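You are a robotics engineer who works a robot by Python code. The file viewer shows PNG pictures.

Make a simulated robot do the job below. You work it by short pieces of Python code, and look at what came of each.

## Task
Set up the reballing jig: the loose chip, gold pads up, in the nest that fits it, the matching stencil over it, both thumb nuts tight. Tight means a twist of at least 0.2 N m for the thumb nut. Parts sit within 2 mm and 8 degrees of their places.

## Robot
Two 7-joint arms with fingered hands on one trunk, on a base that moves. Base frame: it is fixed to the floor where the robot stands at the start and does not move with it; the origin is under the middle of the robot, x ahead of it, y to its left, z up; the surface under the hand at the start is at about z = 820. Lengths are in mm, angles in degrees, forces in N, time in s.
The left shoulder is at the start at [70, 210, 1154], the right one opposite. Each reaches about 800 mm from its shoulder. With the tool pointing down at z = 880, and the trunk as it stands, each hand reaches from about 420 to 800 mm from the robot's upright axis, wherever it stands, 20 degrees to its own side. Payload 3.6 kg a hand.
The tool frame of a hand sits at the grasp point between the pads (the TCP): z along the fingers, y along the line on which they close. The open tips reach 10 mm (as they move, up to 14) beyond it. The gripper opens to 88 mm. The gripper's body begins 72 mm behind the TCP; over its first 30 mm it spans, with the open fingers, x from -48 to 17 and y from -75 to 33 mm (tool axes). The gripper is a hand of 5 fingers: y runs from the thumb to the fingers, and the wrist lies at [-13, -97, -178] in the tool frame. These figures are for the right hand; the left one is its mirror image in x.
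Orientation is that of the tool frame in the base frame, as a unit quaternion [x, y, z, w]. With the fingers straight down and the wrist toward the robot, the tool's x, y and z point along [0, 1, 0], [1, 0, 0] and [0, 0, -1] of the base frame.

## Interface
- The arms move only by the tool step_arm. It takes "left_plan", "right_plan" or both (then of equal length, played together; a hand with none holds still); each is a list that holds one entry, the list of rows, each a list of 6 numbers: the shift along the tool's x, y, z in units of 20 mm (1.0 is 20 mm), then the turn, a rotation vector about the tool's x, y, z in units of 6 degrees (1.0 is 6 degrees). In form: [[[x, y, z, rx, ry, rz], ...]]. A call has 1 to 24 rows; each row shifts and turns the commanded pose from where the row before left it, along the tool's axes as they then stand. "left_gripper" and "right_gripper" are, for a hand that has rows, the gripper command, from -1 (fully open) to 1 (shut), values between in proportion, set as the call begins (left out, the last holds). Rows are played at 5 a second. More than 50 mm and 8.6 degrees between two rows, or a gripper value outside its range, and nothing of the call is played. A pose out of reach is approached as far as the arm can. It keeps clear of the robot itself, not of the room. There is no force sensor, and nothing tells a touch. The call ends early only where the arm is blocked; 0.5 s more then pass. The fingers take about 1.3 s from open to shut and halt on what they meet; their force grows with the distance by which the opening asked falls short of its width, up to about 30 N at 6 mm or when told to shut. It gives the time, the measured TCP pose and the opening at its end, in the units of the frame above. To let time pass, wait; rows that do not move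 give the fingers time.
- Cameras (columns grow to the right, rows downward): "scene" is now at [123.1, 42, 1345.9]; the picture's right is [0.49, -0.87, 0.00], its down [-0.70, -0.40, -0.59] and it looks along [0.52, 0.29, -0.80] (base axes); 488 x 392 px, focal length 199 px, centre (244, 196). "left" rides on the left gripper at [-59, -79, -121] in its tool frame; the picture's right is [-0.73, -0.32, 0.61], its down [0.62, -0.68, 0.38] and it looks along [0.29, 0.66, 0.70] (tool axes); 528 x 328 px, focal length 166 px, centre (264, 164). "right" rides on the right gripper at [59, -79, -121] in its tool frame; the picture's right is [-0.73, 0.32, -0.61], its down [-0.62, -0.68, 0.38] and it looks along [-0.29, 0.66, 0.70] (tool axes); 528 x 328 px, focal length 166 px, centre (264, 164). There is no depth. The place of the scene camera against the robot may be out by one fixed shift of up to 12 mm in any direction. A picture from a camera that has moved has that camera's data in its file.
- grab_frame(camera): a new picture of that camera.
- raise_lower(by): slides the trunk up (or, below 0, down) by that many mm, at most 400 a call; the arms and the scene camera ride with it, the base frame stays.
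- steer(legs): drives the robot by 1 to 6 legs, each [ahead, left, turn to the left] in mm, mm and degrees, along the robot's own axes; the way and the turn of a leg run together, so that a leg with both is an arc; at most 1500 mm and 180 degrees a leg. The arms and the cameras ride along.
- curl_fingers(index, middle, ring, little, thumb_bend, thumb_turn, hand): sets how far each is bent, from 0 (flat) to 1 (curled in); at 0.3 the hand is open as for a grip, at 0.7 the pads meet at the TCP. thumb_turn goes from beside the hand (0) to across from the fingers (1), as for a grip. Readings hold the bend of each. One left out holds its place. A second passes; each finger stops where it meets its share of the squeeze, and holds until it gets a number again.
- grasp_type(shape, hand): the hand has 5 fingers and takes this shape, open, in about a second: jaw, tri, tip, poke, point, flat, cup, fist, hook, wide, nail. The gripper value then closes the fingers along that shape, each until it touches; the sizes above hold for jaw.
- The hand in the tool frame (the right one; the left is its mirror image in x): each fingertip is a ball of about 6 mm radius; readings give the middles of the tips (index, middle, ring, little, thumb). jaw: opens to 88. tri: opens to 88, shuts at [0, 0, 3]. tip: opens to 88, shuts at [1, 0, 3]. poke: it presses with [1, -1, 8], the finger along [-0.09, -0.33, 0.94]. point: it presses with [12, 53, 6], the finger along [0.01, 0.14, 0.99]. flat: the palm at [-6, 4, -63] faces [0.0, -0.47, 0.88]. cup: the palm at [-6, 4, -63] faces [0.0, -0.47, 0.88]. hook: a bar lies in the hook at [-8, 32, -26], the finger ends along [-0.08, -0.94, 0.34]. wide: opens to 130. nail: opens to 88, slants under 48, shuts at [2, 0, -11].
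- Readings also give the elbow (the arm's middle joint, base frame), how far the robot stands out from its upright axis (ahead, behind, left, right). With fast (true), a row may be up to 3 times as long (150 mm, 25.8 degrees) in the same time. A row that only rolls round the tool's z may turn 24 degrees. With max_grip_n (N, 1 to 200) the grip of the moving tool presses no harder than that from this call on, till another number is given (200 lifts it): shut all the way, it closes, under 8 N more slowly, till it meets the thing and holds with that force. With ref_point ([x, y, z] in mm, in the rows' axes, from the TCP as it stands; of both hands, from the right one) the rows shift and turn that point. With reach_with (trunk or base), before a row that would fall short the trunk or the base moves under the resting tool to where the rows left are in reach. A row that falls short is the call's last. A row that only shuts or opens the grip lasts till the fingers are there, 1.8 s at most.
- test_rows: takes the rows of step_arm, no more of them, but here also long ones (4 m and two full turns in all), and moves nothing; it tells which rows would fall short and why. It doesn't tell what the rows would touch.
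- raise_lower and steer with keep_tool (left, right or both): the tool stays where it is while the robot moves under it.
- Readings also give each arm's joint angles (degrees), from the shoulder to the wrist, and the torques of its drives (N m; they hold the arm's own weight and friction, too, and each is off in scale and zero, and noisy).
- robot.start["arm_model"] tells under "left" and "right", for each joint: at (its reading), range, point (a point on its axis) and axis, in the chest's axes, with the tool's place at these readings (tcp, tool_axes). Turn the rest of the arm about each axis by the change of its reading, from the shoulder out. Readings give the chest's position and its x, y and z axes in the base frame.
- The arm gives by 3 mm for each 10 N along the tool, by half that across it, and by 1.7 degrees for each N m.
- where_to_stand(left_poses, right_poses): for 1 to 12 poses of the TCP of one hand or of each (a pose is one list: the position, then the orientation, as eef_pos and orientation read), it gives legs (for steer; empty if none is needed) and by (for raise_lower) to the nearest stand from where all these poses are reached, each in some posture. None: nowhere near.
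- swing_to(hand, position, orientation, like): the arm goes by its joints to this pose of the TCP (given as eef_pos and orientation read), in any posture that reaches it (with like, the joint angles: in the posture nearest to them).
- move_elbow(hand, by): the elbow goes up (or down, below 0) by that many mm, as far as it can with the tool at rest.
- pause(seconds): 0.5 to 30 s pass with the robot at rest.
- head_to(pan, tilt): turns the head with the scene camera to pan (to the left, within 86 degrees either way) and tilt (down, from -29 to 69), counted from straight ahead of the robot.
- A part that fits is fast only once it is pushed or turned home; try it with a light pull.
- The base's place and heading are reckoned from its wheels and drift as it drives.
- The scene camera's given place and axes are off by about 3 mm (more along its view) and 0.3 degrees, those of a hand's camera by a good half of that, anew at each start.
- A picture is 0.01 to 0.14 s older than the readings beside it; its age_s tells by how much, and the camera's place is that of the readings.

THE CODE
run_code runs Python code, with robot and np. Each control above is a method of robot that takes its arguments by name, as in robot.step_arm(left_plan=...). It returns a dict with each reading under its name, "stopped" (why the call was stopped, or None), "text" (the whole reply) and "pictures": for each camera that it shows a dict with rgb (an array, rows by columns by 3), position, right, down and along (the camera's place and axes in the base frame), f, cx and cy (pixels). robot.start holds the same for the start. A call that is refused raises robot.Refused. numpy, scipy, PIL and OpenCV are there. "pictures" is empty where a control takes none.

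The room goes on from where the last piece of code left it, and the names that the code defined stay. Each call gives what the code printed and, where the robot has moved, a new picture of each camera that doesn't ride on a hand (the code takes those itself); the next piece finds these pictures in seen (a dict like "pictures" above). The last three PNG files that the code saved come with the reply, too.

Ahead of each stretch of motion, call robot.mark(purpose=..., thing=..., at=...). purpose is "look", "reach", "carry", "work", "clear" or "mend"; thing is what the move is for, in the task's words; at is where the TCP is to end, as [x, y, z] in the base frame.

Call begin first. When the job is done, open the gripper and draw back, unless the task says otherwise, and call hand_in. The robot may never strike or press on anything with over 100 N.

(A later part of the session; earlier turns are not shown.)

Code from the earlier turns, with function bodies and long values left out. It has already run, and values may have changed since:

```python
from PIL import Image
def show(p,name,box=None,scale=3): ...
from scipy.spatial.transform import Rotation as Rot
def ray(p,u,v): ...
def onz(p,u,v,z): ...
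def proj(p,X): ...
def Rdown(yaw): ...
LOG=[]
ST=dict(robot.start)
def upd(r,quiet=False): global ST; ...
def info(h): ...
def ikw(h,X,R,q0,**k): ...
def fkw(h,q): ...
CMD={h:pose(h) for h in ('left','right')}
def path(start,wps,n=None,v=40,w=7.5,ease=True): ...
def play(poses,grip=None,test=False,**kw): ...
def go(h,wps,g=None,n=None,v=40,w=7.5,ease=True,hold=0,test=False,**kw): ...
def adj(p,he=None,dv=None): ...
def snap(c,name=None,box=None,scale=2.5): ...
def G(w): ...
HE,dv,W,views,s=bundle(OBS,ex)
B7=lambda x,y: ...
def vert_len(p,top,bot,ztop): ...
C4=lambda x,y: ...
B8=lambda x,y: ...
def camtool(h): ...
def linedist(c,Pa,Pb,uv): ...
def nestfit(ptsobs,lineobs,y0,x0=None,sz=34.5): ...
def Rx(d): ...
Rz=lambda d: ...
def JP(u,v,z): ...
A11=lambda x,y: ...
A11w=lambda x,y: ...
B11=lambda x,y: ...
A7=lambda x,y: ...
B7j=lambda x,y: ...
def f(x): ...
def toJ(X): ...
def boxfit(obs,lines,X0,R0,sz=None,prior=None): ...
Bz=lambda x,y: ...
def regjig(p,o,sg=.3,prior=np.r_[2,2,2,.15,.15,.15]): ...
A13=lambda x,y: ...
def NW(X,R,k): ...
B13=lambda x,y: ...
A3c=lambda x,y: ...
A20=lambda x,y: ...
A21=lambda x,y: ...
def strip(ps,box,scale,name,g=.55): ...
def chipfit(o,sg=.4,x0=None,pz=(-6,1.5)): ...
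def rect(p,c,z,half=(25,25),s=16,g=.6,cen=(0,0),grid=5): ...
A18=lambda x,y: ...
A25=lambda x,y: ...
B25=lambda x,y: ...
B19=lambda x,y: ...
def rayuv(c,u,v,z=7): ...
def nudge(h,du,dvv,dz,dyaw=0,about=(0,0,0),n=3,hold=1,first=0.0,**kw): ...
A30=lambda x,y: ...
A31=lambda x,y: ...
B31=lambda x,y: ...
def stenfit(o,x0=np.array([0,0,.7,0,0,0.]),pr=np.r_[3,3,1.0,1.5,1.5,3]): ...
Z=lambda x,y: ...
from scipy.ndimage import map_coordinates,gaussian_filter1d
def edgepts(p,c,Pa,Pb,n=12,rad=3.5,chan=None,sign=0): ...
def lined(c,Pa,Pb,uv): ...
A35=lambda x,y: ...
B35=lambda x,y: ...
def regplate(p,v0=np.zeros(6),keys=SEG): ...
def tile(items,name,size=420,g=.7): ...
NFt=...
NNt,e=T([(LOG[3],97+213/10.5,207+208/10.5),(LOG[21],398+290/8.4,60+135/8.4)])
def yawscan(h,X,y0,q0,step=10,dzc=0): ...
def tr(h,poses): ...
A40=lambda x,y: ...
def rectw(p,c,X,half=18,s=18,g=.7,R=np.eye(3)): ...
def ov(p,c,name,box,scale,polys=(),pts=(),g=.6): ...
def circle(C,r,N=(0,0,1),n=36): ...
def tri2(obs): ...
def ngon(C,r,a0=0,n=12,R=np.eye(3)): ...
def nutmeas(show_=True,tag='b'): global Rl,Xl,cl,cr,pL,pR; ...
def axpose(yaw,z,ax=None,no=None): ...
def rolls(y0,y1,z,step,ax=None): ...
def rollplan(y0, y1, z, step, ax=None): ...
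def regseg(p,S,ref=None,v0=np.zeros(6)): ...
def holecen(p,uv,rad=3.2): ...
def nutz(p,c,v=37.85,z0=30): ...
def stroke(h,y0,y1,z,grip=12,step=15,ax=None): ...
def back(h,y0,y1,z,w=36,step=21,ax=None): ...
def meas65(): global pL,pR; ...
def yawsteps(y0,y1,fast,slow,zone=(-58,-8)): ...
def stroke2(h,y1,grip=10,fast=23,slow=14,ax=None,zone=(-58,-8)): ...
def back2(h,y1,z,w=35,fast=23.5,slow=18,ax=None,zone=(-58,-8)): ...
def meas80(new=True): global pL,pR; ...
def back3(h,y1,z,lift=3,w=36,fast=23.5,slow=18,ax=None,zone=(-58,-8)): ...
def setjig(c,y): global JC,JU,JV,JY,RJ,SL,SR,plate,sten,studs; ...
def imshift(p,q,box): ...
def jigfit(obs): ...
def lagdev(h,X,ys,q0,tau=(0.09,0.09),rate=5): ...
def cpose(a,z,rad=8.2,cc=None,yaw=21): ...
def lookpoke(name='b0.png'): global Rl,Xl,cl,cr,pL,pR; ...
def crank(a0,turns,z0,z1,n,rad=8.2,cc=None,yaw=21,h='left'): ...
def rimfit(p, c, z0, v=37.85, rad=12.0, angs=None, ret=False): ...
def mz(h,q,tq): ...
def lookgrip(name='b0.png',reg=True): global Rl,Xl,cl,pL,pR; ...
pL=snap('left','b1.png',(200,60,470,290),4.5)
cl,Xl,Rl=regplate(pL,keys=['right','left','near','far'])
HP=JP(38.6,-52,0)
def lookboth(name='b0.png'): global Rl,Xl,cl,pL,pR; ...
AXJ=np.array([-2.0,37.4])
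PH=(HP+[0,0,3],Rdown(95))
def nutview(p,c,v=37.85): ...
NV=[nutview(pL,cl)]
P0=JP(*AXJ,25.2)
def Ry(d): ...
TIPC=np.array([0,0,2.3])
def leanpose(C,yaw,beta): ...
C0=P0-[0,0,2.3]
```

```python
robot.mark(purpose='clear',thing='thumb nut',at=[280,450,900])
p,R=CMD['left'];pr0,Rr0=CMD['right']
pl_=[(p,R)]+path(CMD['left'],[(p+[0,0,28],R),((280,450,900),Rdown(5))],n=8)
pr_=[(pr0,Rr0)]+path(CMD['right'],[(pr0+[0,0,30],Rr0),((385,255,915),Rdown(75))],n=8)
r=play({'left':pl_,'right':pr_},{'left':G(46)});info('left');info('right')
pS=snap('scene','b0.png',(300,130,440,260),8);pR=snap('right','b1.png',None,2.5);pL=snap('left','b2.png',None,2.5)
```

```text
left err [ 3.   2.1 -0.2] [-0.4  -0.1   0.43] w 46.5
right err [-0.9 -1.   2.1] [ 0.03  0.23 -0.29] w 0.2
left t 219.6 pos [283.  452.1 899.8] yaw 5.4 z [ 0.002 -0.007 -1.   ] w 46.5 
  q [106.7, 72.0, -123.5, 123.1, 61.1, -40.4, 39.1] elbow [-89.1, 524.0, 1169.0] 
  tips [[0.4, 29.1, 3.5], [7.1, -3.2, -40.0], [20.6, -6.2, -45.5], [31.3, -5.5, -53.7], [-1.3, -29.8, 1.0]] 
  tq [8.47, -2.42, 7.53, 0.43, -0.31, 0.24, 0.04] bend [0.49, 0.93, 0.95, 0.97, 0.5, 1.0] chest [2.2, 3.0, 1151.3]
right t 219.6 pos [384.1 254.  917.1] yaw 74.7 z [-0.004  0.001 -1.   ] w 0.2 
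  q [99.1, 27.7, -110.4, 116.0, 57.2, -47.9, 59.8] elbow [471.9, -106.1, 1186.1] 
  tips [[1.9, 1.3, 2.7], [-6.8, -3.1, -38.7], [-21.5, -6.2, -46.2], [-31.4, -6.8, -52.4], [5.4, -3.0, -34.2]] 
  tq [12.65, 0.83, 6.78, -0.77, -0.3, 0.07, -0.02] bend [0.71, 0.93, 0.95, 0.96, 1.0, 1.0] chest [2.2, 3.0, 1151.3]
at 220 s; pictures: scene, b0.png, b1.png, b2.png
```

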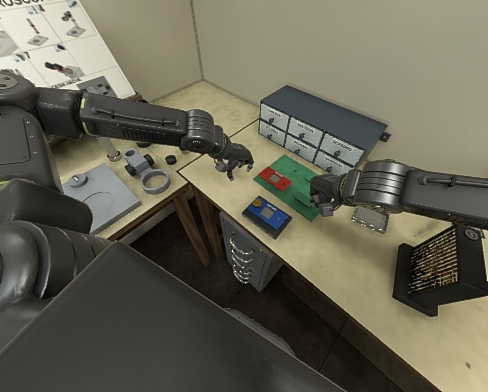

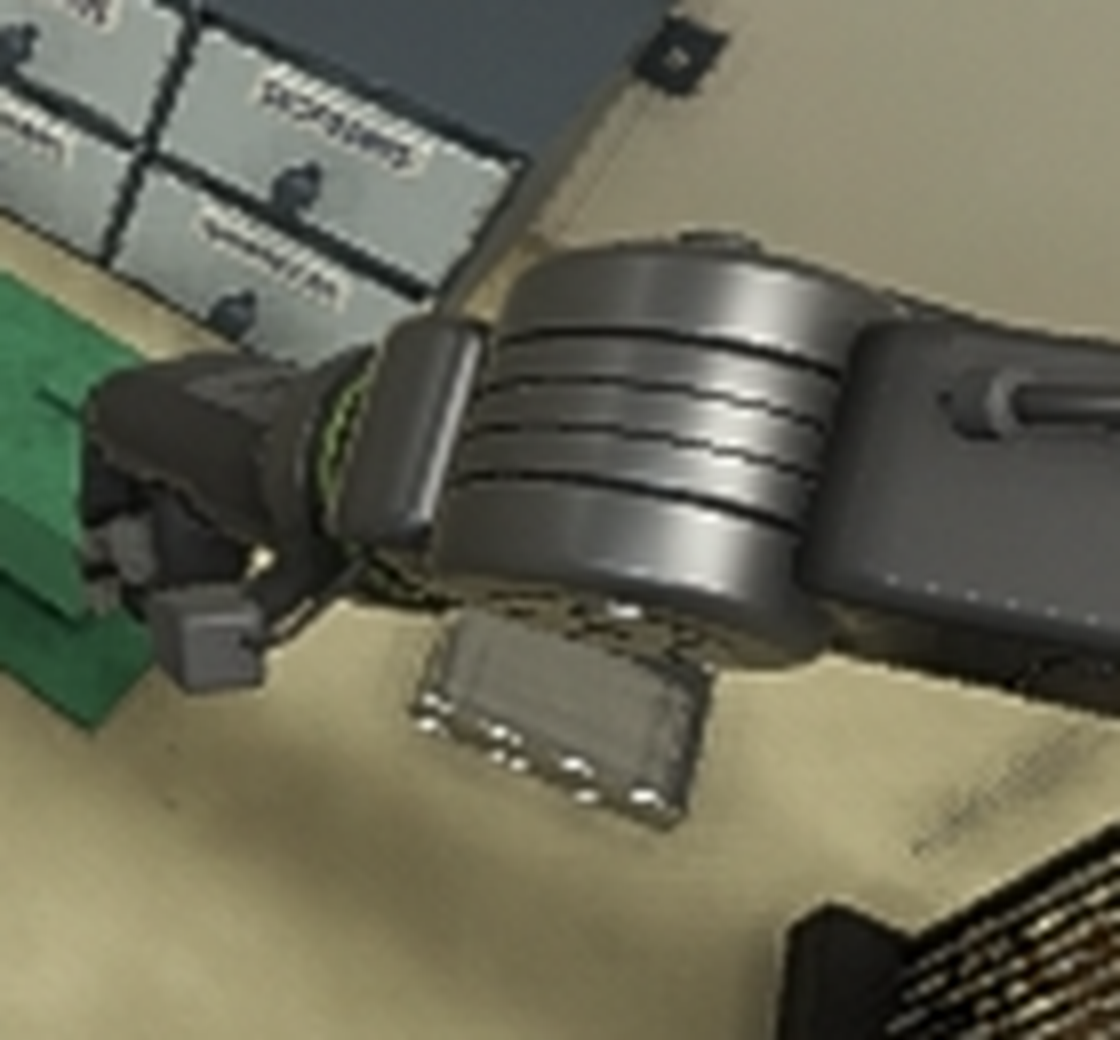

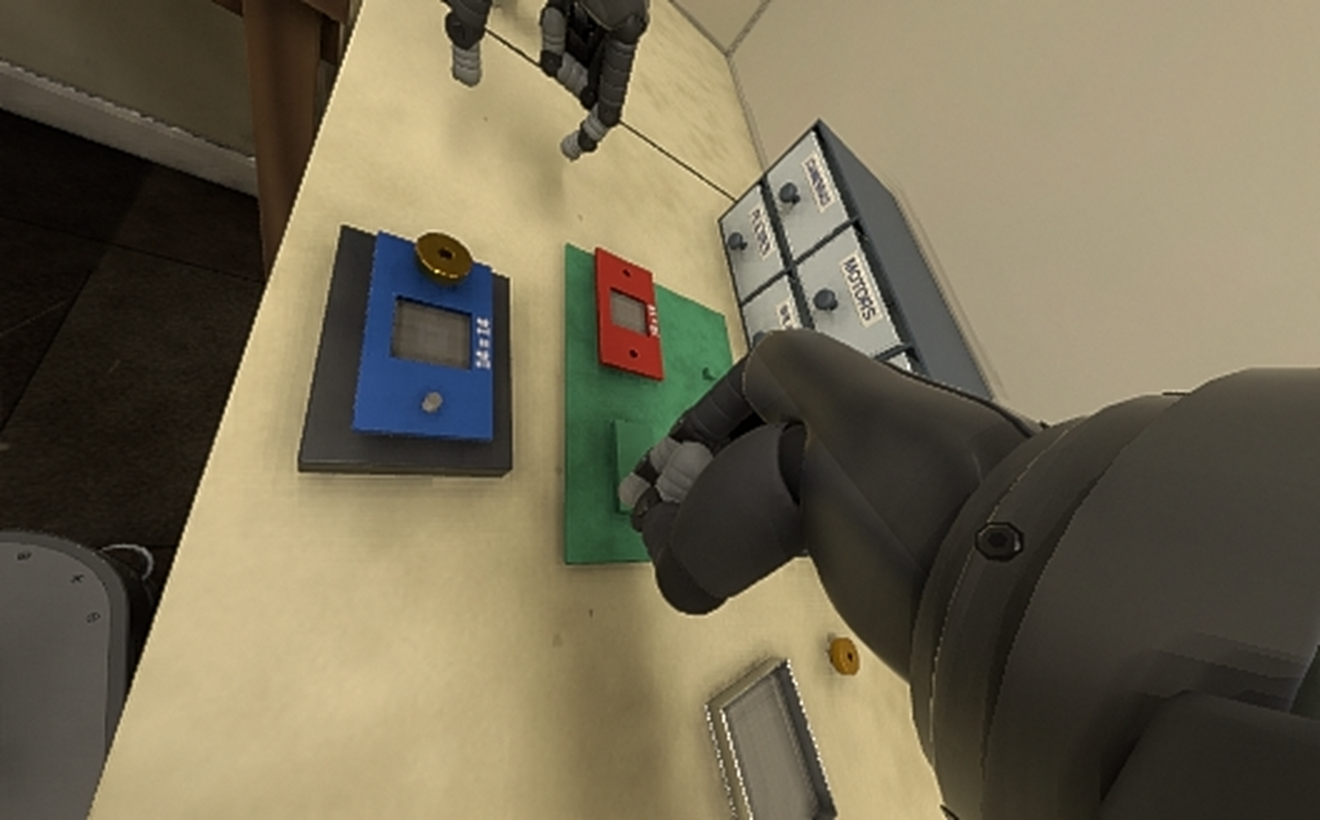

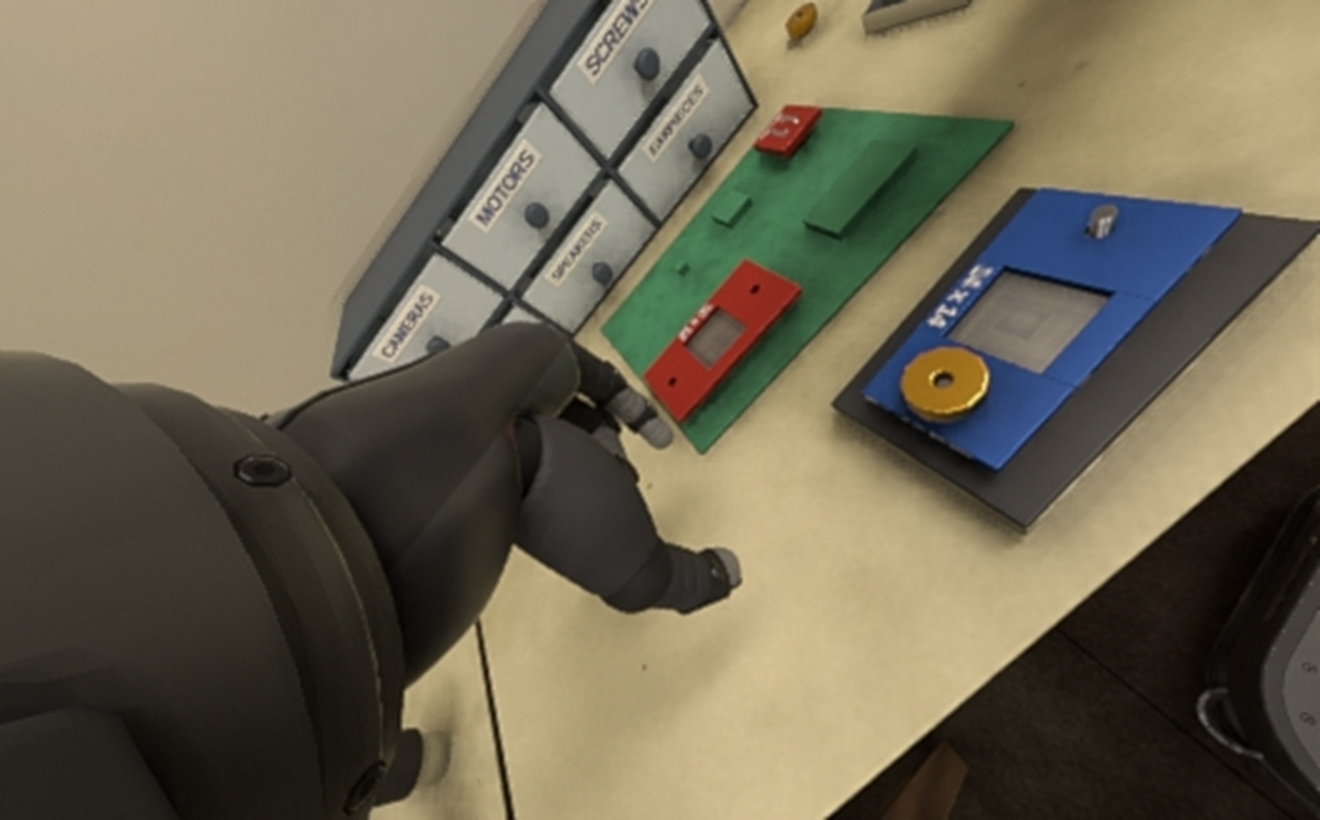

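```python
a=ov(pR,adj(pR),None,(322,246,354,278),24,g=.8);b_=ov(pL,adj(pL),None,(304,0,336,32),24,g=.8)
Image.fromarray(np.concatenate([a,b_],1)).save('b0.png')
S0=[p for p in LOG if p['cam']=='scene'][-2]
show(S0,'b1.png',(320,110,488,330),5)
print([k for k in W][:60])
for k in W:
    if any(s in k.lower() for s in('fan','cab','tray','wall','nut')): print(k,np.round(W[k],0))
```

```text
['mat fl', 'mat nr', 'mat nl', 'chip', 'riser', 'bh r', 'bh l', 'rh r', 'bs fl', 'bs nl', 'bs fr', 'bs nr', 'bn fl', 'bn fr', 'bn nr', 'bn nl', 'jig fl', 'jig fr', 'stud l', 'collar l', 'br fl', 'br nl', 'br fr', 'br nr', 'mat fr', 'rh l', 'jig nl', 'stud r', 'collar r', 'ris nr', 'ris nl', 'ris fr', 'ris fl', 'ch fr', 'ch nr', 'ch nl', 'ch fl', 'ch c']
at 220 s; pictures: b0.png, b1.png
```

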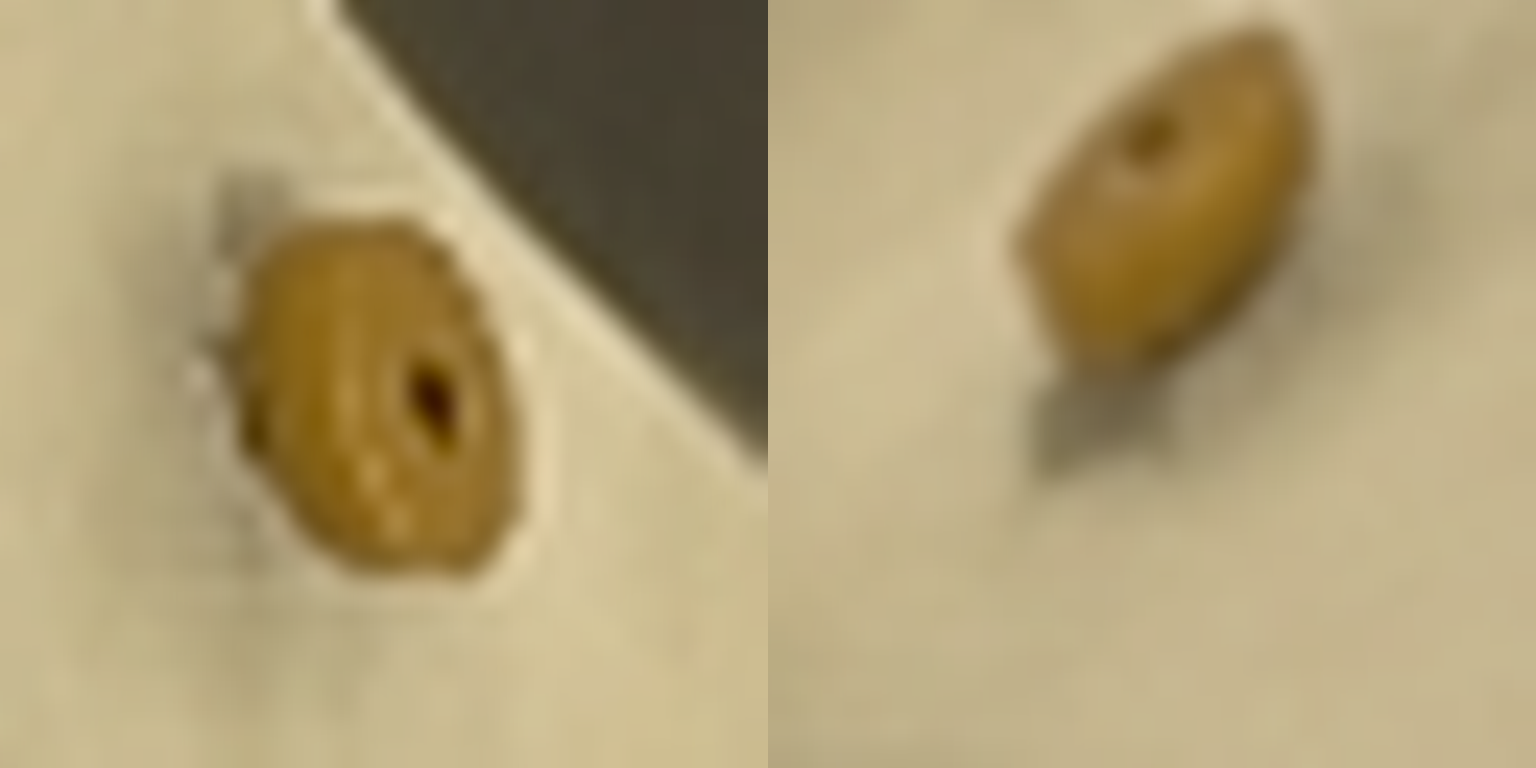

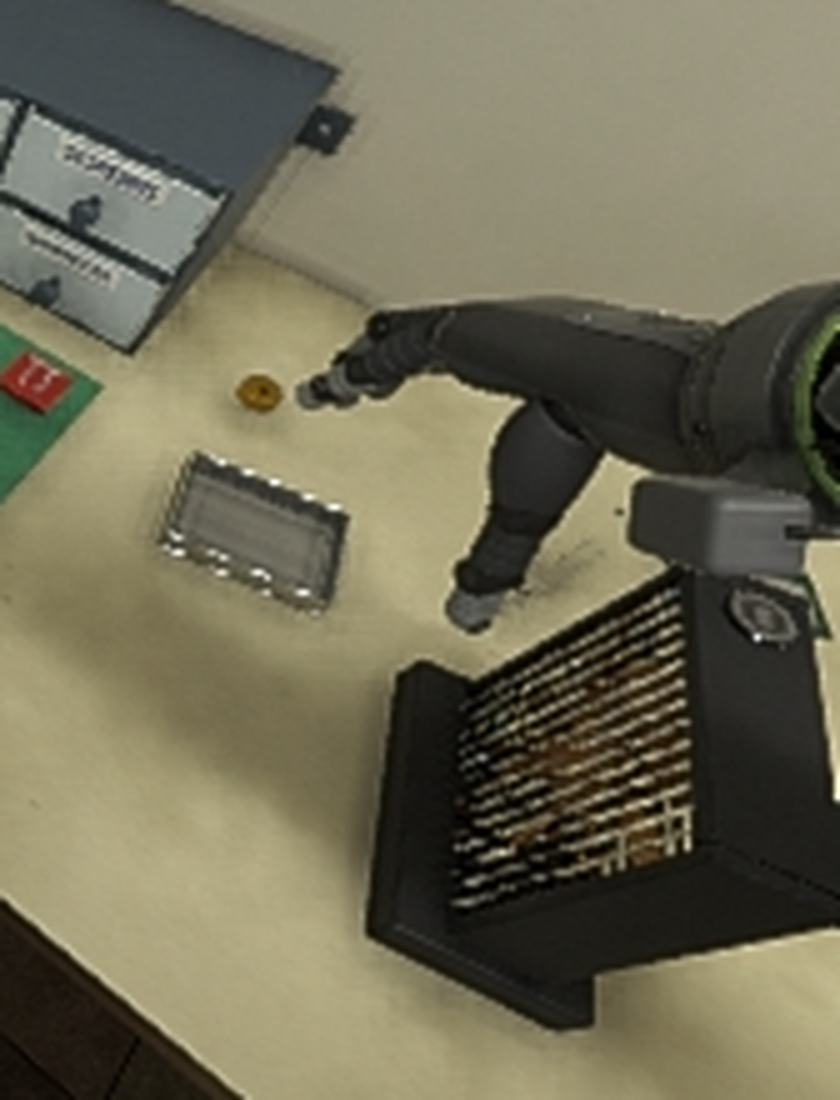

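```python
oR={'p nl':np.array([342,224])/2.5,'p fl':np.array([510,278])/2.5,'p nr':np.array([298,460])/2.5,'p fr':np.array([513,467])/2.5}
SEGR={'far':((41.13,-55,0),(41.13,55,0)),'near':((-41.13,-57,0),(-41.13,57,0)),'left':((-39,61.04,0),(-28,61.04,0)),'right':((-35,-61.04,0),(35,-61.04,0))}
cr,Xr,Rr=regjig(pR,oR)
oL={'p fl':np.array([833,399])/2.5,'p nl':np.array([1025,527])/2.5,'p fr':np.array([1019,188])/2.5,'st r':np.array([1107,212])/2.5}
cl,Xl,Rl=regjig(pL,oL)
hR=np.array([322,246])+np.array([432,402])/24;hL=np.array([304,0])+np.array([1148-768,140])/24
NF=tri2([(cr,hR),(cl,hL)]);print(NF.round(1),NFt.round(1))
sc=lambda u,v:np.array([320,110])+np.array([u,v])/5
NFs=tri2([(cr,hR),(cl,hL),(S0,sc(262,390))]);print(NFs.round(1))
for nm,(u,v,z) in {'wall1':(238,243,820.5),'wall2':(370,305,820.5),'cab':(130,353,820.5),'tray fl':(197,455,840),'tray fr':(348,512,840),'tray nl':(160,535,840),'tray nr':(327,603,840),'fan far':(685,570,987),'fan near':(715,843,987)}.items(): print(nm,onz(S0,*sc(u,v),z).round(0))
qr=np.array(ST['right_joint angles'])
for y in (20,35,50,65):
    q=qr.copy()
    for (X,R) in path(CMD['right'],[(NF+[0,0,40],Rdown(y)),(NF+[0,0,-2],Rdown(y))],n=10,ease=False): q,e=ikw('right',X,R,q,it=60,margin=1)
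    p,R_,ps=fkw('right',q);print(y,q.round(0),round(e,1),'elbow',ps[3].round(0),'wrist',ps[5].round(0),'cam',(X+R@[59,-79,-121]).round(0),'sh',ps[1].round(0))
```

```text
dv [ 0.25  1.52 -0.39  0.09  0.05  0.01] res [ 0.2 -0.1 -0.3 -0.5  0.3  0.  -0.3  0.5]
dv [ 1.18 -1.53  0.6  -0.08  0.11  0.24] res [-0.3  1.7  0.3 -0.3  0.8  0.2 -0.6 -0.4]
res [array([ 0.69, -0.18]), array([0.39, 0.32])]
[648.8 236.1 832. ] [642.6 237.4 835.4]
res [array([ 0.82, -0.18]), array([0.27, 0.32]), array([-0.32,  0.93])]
[649.3 236.1 832. ]
wall1 [769. 345. 820.]
wall2 [797. 255. 820.]
cab [615. 309. 820.]
tray fl [568. 222. 840.]
tray fr [611. 149. 840.]
tray nl [504. 194. 840.]
tray nr [550. 117. 840.]
fan far [549.  49. 987.]
fan near [449. -13. 987.]
20 [  85.   19. -112.   64.   57.  -51.   75.] 0.0 elbow [ 462.  -62. 1117.] wrist [ 562.  191. 1008.] cam [554. 264. 951.] sh [ 168. -146. 1151.]
35 [  86.   22. -113.   65.   64.  -41.   58.] 0.0 elbow [ 467.  -77. 1120.] wrist [ 577.  170. 1008.] cam [550. 239. 951.] sh [ 168. -146. 1151.]
50 [  86.   24. -113.   62.   79.  -32.   32.] 0.0 elbow [ 468.  -84. 1120.] wrist [ 596.  154. 1008.] cam [553. 213. 951.] sh [ 168. -146. 1151.]
65 [  83.   24. -108.   56.   99.  -32.   -4.] 0.0 elbow [ 467.  -86. 1108.] wrist [ 619.  143. 1008.] cam [562. 189. 951.] sh [ 168. -146. 1151.]
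at 220 s; pictures: none, as the robot has not moved
```

```python
robot.mark(purpose='reach',thing='thumb nut',at=[646,236,833])
r=upd(robot.grasp_type(shape='tri',hand='right'))
go('right',[((500,222,915),Rdown(45)),((600,222,900),Rdown(32)),((645,236,872),Rdown(30))],g=G(40),v=30,w=6,hold=1);info('right')
pR=snap('right','b0.png',(190,130,330,270),8);n1=pR
```

```text
right err [ 0.1 -2.3  0.9] [0.11 0.2  0.1 ] w 39.7
right t 223.7 pos [645.1 233.7 872.9] yaw 30.1 z [-0.003  0.002 -1.   ] w 39.7 
  q [90.3, 24.8, -110.2, 71.4, 62.2, -48.7, 64.0] elbow [471.0, -87.4, 1143.4] 
  tips [[6.9, 26.2, 2.7], [-8.6, 26.1, 2.8], [-20.5, -5.8, -47.7], [-30.0, -6.6, -51.5], [-0.5, -25.9, 0.7]] 
  tq [15.19, -0.35, 6.34, -2.0, -0.32, 0.22, 0.05] bend [0.52, 0.52, 0.95, 0.96, 0.52, 1.0] chest [3.9, 2.8, 1153.0]
at 224 s; pictures: scene, b0.png
```

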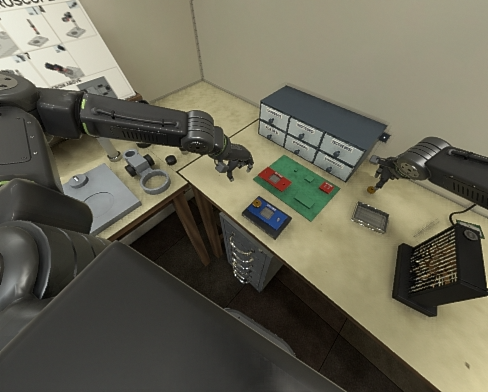

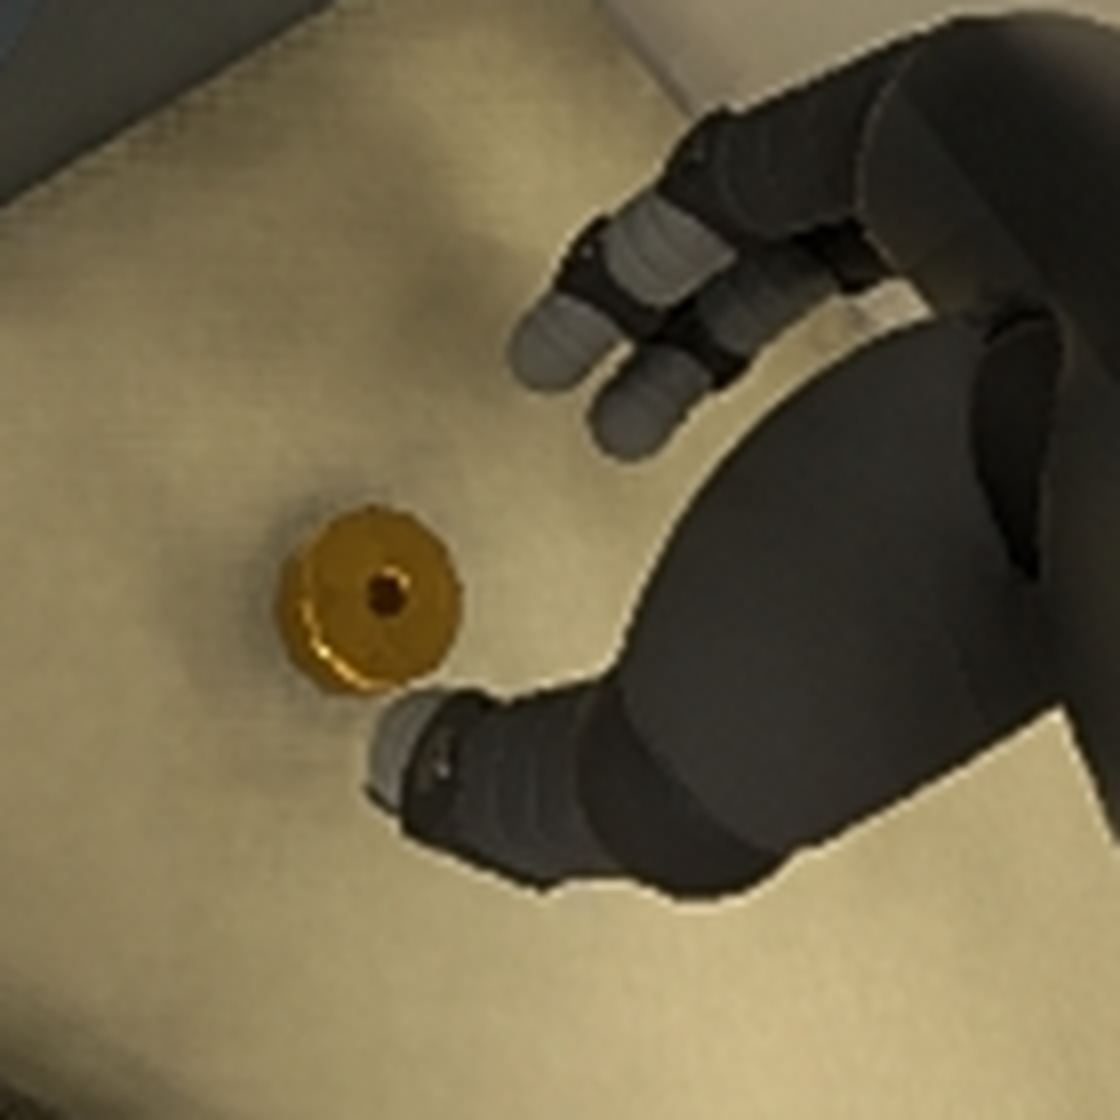

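```python
c1=adj(pR);h1=np.array([190,130])+np.array([386,595])/8
for z in(831,833,835,837): X=onz(c1,*h1,z);print(z,X.round(1),(pR['tool'][1].T@(X-pR['tool'][0])).round(1))
NF2=tri2([(cr,hR),(cl,hL),(c1,h1)]);print(NF2.round(1),pR['tool'][0].round(1))
# outline of the top face on the far side, as a check of range
def outline(p,c,X,angs):
    g=p['rgb'].astype(float)@np.array([0,0,1.]);d=c['position']-X;az=np.degrees(np.arctan2(d[1],d[0]));out=[]
    for a in angs:
        e=np.array([np.cos(np.radians(az+a)),np.sin(np.radians(az+a)),0]);rr=np.arange(9,17,.05)
        uv=proj(c,X+rr[:,None]*e);pr=map_coordinates(g,[uv[:,1]-.5,uv[:,0]-.5],order=3);out.append(rr[np.argmax(np.gradient(gaussian_filter1d(pr,5)))])
    return np.round(out,1)
for z in(832,835): print(z,outline(pR,c1,onz(c1,*h1,z),np.arange(90,271,20)))
pN=[p for p in LOG if p['cam']=='left' and p['st'].get('time')==89.4][-1];cN=adj(pN);uvN=holecen(pN,proj(cN,NNt));print(uvN)
for z in(832,835): print('near',z,outline(pN,cN,onz(cN,*uvN,z),np.arange(90,271,20)))
ims=[ov(pR,c1,None,(218,185,258,225),18,[circle(onz(c1,*h1,z),12),circle(onz(c1,*h1,z)-[0,0,10],12.3)]) for z in(832,835)]
Image.fromarray(np.concatenate(ims,1)).save('b0.png')
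```

```text
831 [649.3 234.2 831. ] [-2.1  4.5 42.2]
833 [648.1 234.3 833. ] [-1.4  3.5 40.2]
835 [646.9 234.4 835. ] [-0.7  2.5 38.2]
837 [645.7 234.6 837. ] [ 0.1  1.6 36.2]
res [array([0.72, 0.08]), array([0.55, 0.18]), array([-0.47, -1.21])]
[648.9 235.6 831.9] [644.5 233.6 873.2]
832 [12.3 12.7 12.5 12.7 12.3 12.7 12.3 12.7 12.8 12.4]
835 [12.  12.4 12.3 12.5 12.1 12.5 12.1 12.4 12.6 12.2]
[286.76033872 201.94210319]
near 832 [12.2 12.6 12.8 12.6 13.1 13.  13.  12.6 12.7 12. ]
near 835 [12.  12.3 12.5 12.3 12.8 12.7 12.7 12.3 12.5 11.8]
at 224 s; pictures: b0.png
```

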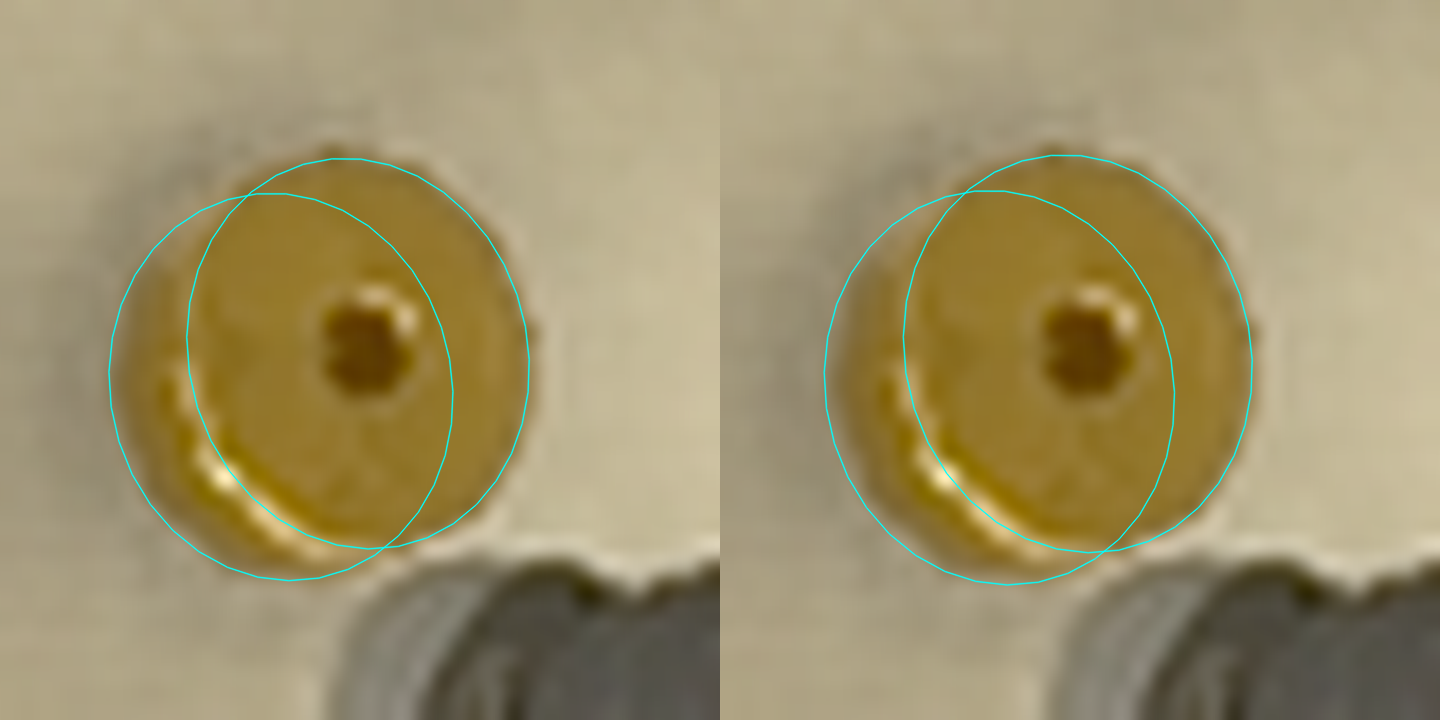

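```python
pLp=[p for p in LOG if p['cam']=='left'][-1];pRp=[p for p in LOG if p['cam']=='right'][-2]
rows=[]
for p,c,h,box in((pLp,cl,hL,(306,-4,338,28)),(pRp,cr,hR,(322,246,354,278))):
    X=onz(c,*h,832.5);X=X if False else NF2
    o_,d_=ray(c,*h);X=o_+d_*((NF2-o_)@d_)/(d_@d_);print(X.round(1),np.degrees(np.arcsin(-d_[2]/np.linalg.norm(d_))).round(1))
    rows.append(np.concatenate([ov(p,c,None,box,20,[circle(X,12),circle(X-[0,0,9.5],12.3),circle(X-[0,0,H],7)],g=.8) for H in(12,15)]+[ov(p,c,None,box,20,g=.8)],1))
Image.fromarray(np.concatenate(rows,0)).save('b0.png')
# all logged views of the near nut while it lay on the bench
out=[]
for p in LOG:
    if p['cam']=='scene' or p['st'].get('time',0)>90: continue
    c=adj(p);d=NNt-c['position']
    if d@c['along']<30: continue
    uv=proj(c,NNt)
    if 10<uv[0]<518 and 10<uv[1]<318: out.append((p['cam'],p['st'].get('time'),uv.round(0).tolist(),round(np.linalg.norm(d)),round(np.degrees(np.arcsin(-d[2]/np.linalg.norm(d))))))
print(out)
```

```text
[649.5 236.3 832.8] 22.1
[648.3 235.6 830.9] 31.3
[('right', 10.2, [117.0, 227.0], 304, 83), ('right', 12.0, [117.0, 227.0], 304, 83), ('right', 13.7, [118.0, 227.0], 303, 83), ('right', 16.7, [117.0, 226.0], 303, 83), ('right', 19.9, [117.0, 226.0], 303, 83), ('right', 24.5, [117.0, 226.0], 303, 83), ('right', 26.1, [117.0, 226.0], 303, 83), ('right', 29.1, [117.0, 226.0], 303, 83), ('right', 32.2, [117.0, 227.0], 303, 83), ('left', 33.7, [433.0, 76.0], 276, 29), ('right', 33.7, [118.0, 227.0], 303, 83), ('right', 35.6, [118.0, 226.0], 303, 83), ('right', 36.4, [117.0, 226.0], 303, 83), ('right', 37.6, [117.0, 227.0], 303, 83), ('right', 41.0, [117.0, 226.0], 303, 83), ('right', 43.0, [117.0, 226.0], 303, 83), ('right', 44.2, [117.0, 226.0], 303, 83), ('right', 46.2, [117.0, 226.0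], 303, 83), ('right', 50.5, [117.0, 226.0], 304, 83), ('right', 55.2, [117.0, 226.0], 304, 83), ('right', 62.3, [117.0, 227.0], 303, 83), ('right', 63.6, [116.0, 227.0], 304, 83), ('right', 64.4, [117.0, 227.0], 304, 83), ('right', 67.3, [117.0, 227.0], 303, 83), ('right', 68.7, [117.0, 227.0], 304, 83), ('right', 72.8, [117.0, 227.0], 303, 83), ('right', 74.3, [117.0, 227.0], 303, 83), ('right', 77.5, [116.0, 227.0], 303, 83), ('right', 80.5, [117.0, 227.0], 303, 83), ('right', 81.5, [117.0, 227.0], 303, 83), ('right', 82.4, [116.0, 227.0], 303, 83), ('right', 83.8, [117.0, 227.0], 304, 83), ('right', 86.5, [117.0, 227.0], 304, 83), ('left', 89.4, [288.0, 200.0], 177, 57), ('right', 89.4, [118.0, 225.0], 303, 83)]
at 224 s; pictures: b0.png
```

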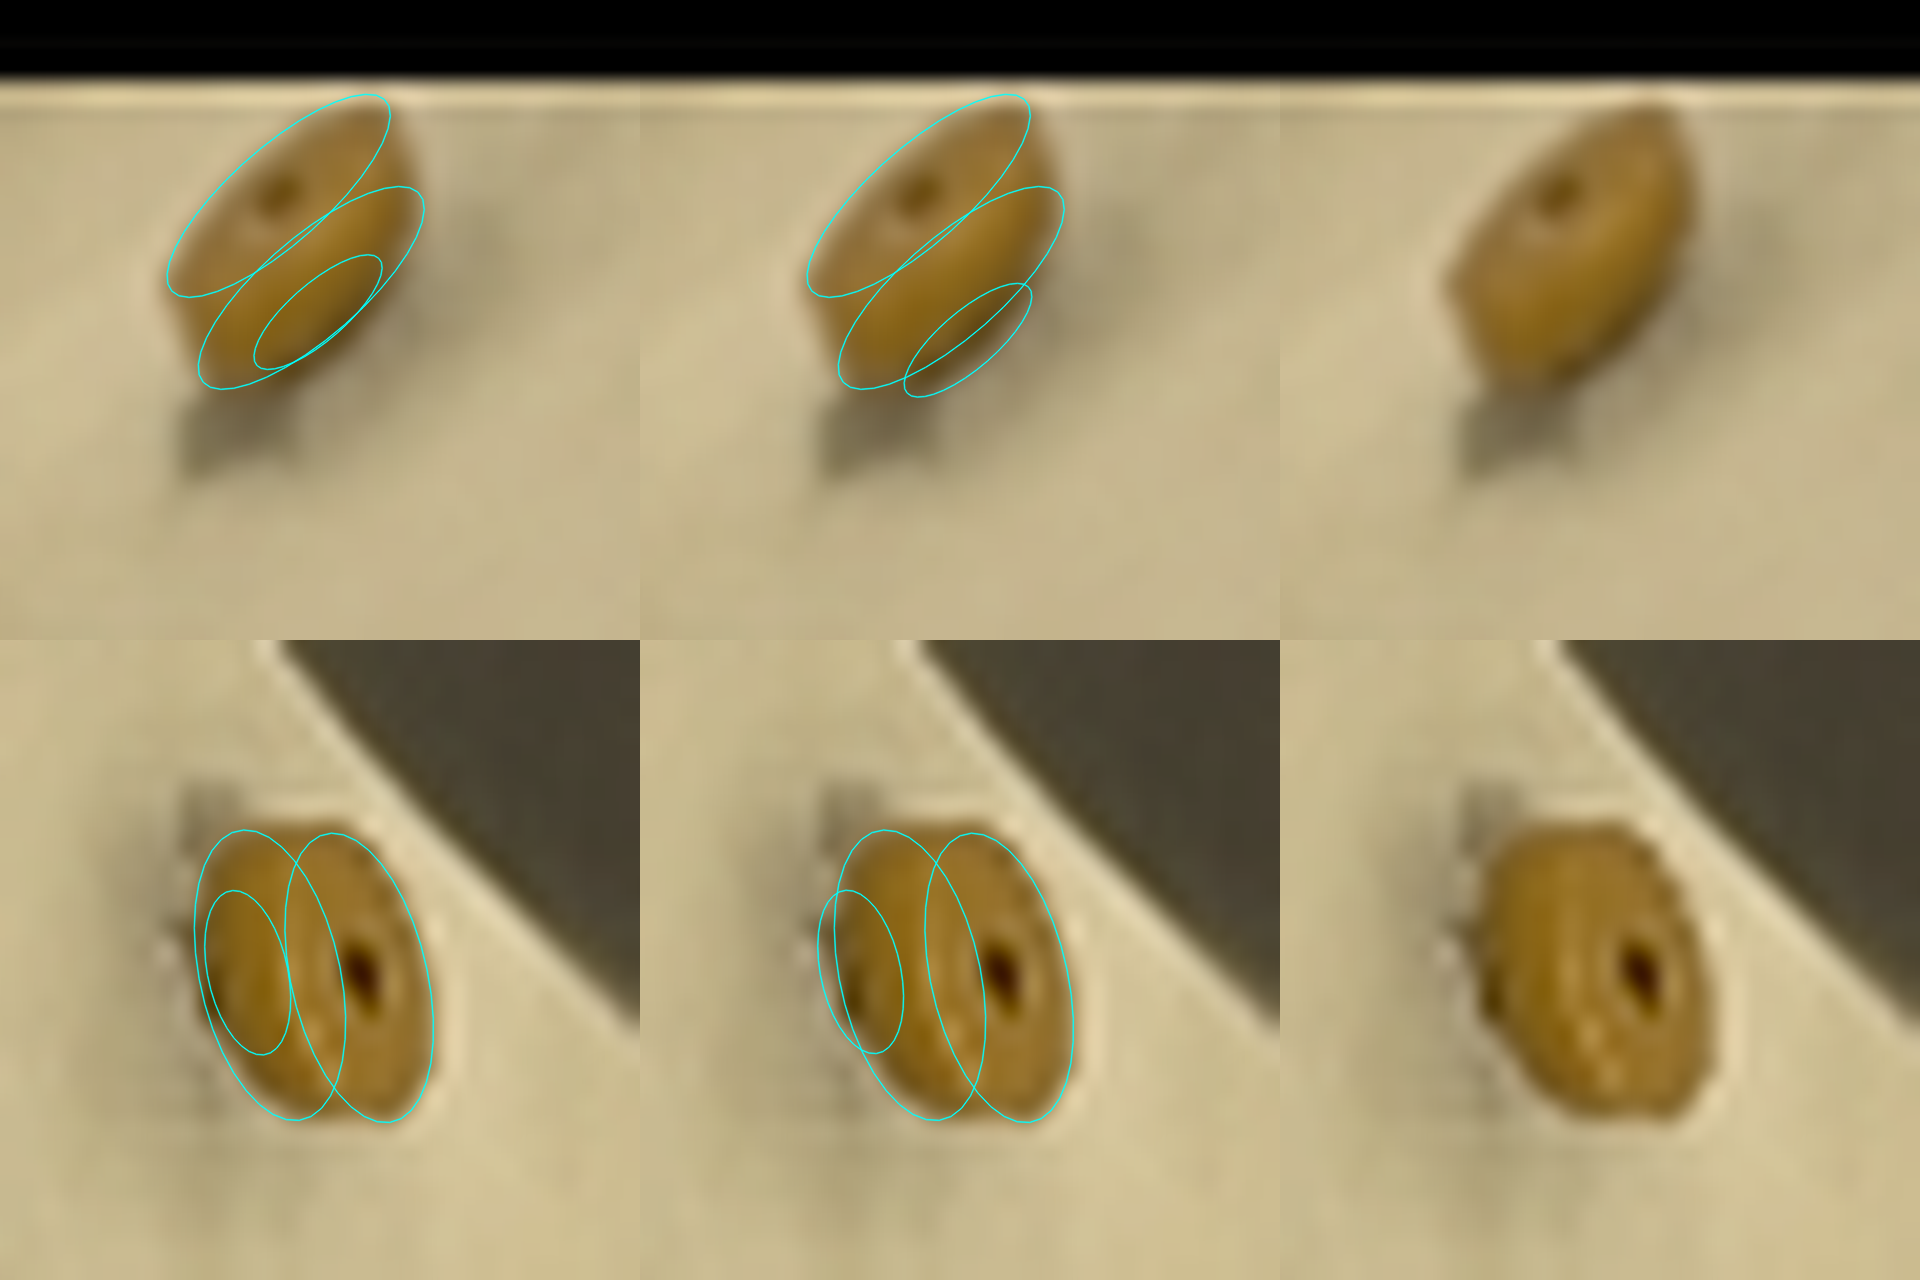

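```python
p,R=CMD['right'];tg=p+R@np.array([-0.7,3.2,0]);tg[2]=831.5
go('right',[(np.r_[tg[:2],855],R),(tg,R)],n=6,hold=1);info('right')
pR=snap('right');ctr=camtool('right');n2=pR
c2=adj(pR);h2=holecen(pR,proj(c2,NF2));print(h2,pR['tool'][0].round(1))
for z in(-0.5,-1.5,-2.5): print(z,onz(ctr,*h2,z).round(1))
print(tri2([(c1,h1),(c2,h2)]).round(1))
tips=np.array(ST['right_fingertips'])
ov(pR,ctr,'b0.png',(220,160,290,235),13,[circle(onz(ctr,*h2,-1.5),12)],list(tips[[0,1,4]]),g=.7);
```

```text
right err [-1.  -0.3  0.8] [0.21 0.14 0.1 ] w 39.7
right t 225.2 pos [647.1 236.7 832.3] yaw 30.1 z [-0.002  0.004 -1.   ] w 39.7 
  q [85.3, 22.5, -110.3, 66.5, 59.0, -45.3, 64.9] elbow [465.0, -76.6, 1117.6] 
  tips [[6.9, 26.2, 2.7], [-8.6, 26.1, 2.8], [-20.5, -5.8, -47.7], [-30.0, -6.6, -51.5], [-0.5, -25.9, 0.7]] 
  tq [15.15, -0.1, 5.98, -1.52, -0.32, 0.19, 0.03] bend [0.52, 0.52, 0.95, 0.96, 0.52, 1.0] chest [4.0, 2.9, 1153.0]
[260.44576271 198.84576271] [645.5 236.9 831.4]
-0.5 [-3.3  0.6 -0.5]
-1.5 [-2.8 -0.  -1.5]
-2.5 [-2.3 -0.7 -2.5]
res [array([0.01, 0.06]), array([ 0.  , -0.06])]
[652.  233.8 826.6]
at 225 s; pictures: scene, b0.png
```

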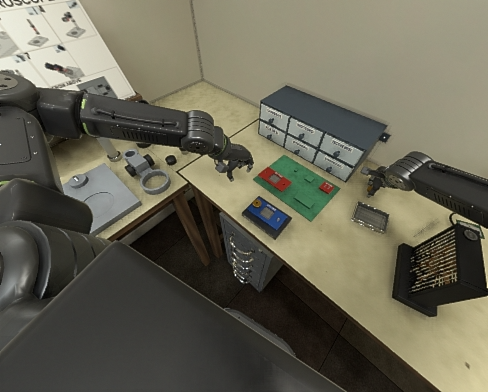

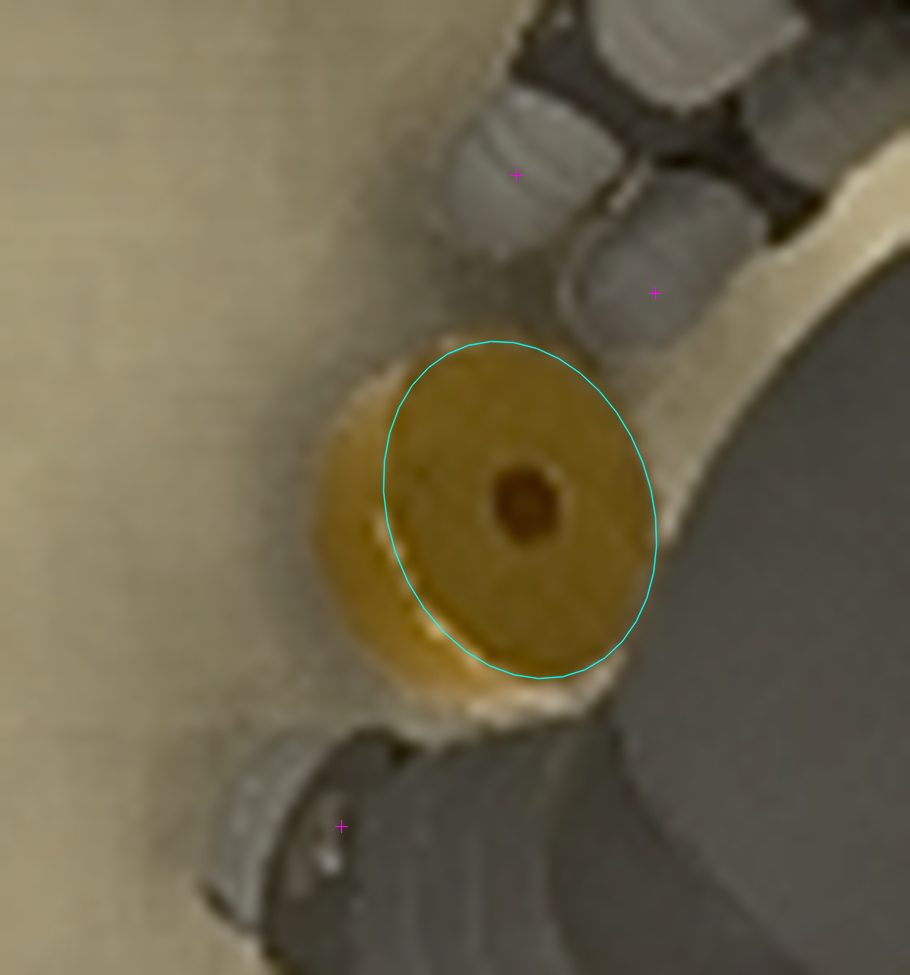

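```python
p,R=CMD['right'];tg=p+R@np.array([-2.0,0.3,0.6])
play({'right':[(tg,R)]*2})
play({'right':[(tg,R)]},{'right':1},max_grip_n=10);info('right');n3=snap('right')
robot.mark(purpose='carry',thing='thumb nut',at=[float(v) for v in JP(0,-37.85,32)])
play({'right':[(tg+[0,0,z],R) for z in(4,12,22,32)]});info('right');n4=snap('right')
ims=[]
for p_ in(n3,n4):
    h=holecen(p_,np.array([258.5,198.]));X=onz(ctr,*h,-1.8);print(h.round(2),X.round(1));ims.append(ov(p_,ctr,None,(225,165,290,230),13,[circle(X,12),circle(X+[0,0,9.5],12.3)],g=.7))
Image.fromarray(np.concatenate(ims,1)).save('b0.png')
```

```text
right err [-1.9  0.9  0.5] [0.37 0.18 0.1 ] w 39.7
right err [-1.9  0.8  0.3] [ 0.21  0.14 -0.  ] w 18.2
right t 227.6 pos [647.5 236.2 831.2] yaw 30.0 z [-0.002  0.004 -1.   ] w 18.2 
  q [85.1, 22.7, -110.3, 66.2, 59.1, -45.0, 64.5] elbow [465.5, -75.3, 1117.5] 
  tips [[7.3, 12.8, 3.6], [-6.8, 13.7, 2.8], [-21.4, -6.9, -50.8], [-30.5, -5.3, -55.7], [1.4, -16.8, 2.0]] 
  tq [16.07, 0.57, 6.19, -1.75, -0.24, 0.13, 0.01] bend [0.63, 0.62, 0.99, 1.0, 0.61, 1.0] chest [4.0, 2.8, 1153.0]
right err [-1.8 -2.7  1.2] [ 0.21  0.14 -0.  ] w 17.5
right t 228.9 pos [647.6 232.7 864.1] yaw 30.0 z [-0.002  0.004 -1.   ] w 17.5 
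  q [88.9, 24.3, -110.4, 69.8, 61.5, -47.4, 63.9] elbow [468.4, -87.6, 1138.4] 
  tips [[7.9, 12.7, 2.8], [-6.8, 13.7, 2.8], [-21.3, -4.1, -54.9], [-30.5, -5.0, -59.1], [1.2, -16.2, 2.9]] 
  tq [16.27, 0.66, 6.56, -1.76, -0.18, 0.05, -0.05] bend [0.63, 0.63, 1.0, 1.0, 0.61, 1.0] chest [3.1, 2.1, 1156.0]
[258.85 197.35] [-0.6 -0.  -1.8]
[258.84 197.38] [-0.6 -0.  -1.8]
at 229 s; pictures: scene, b0.png
```

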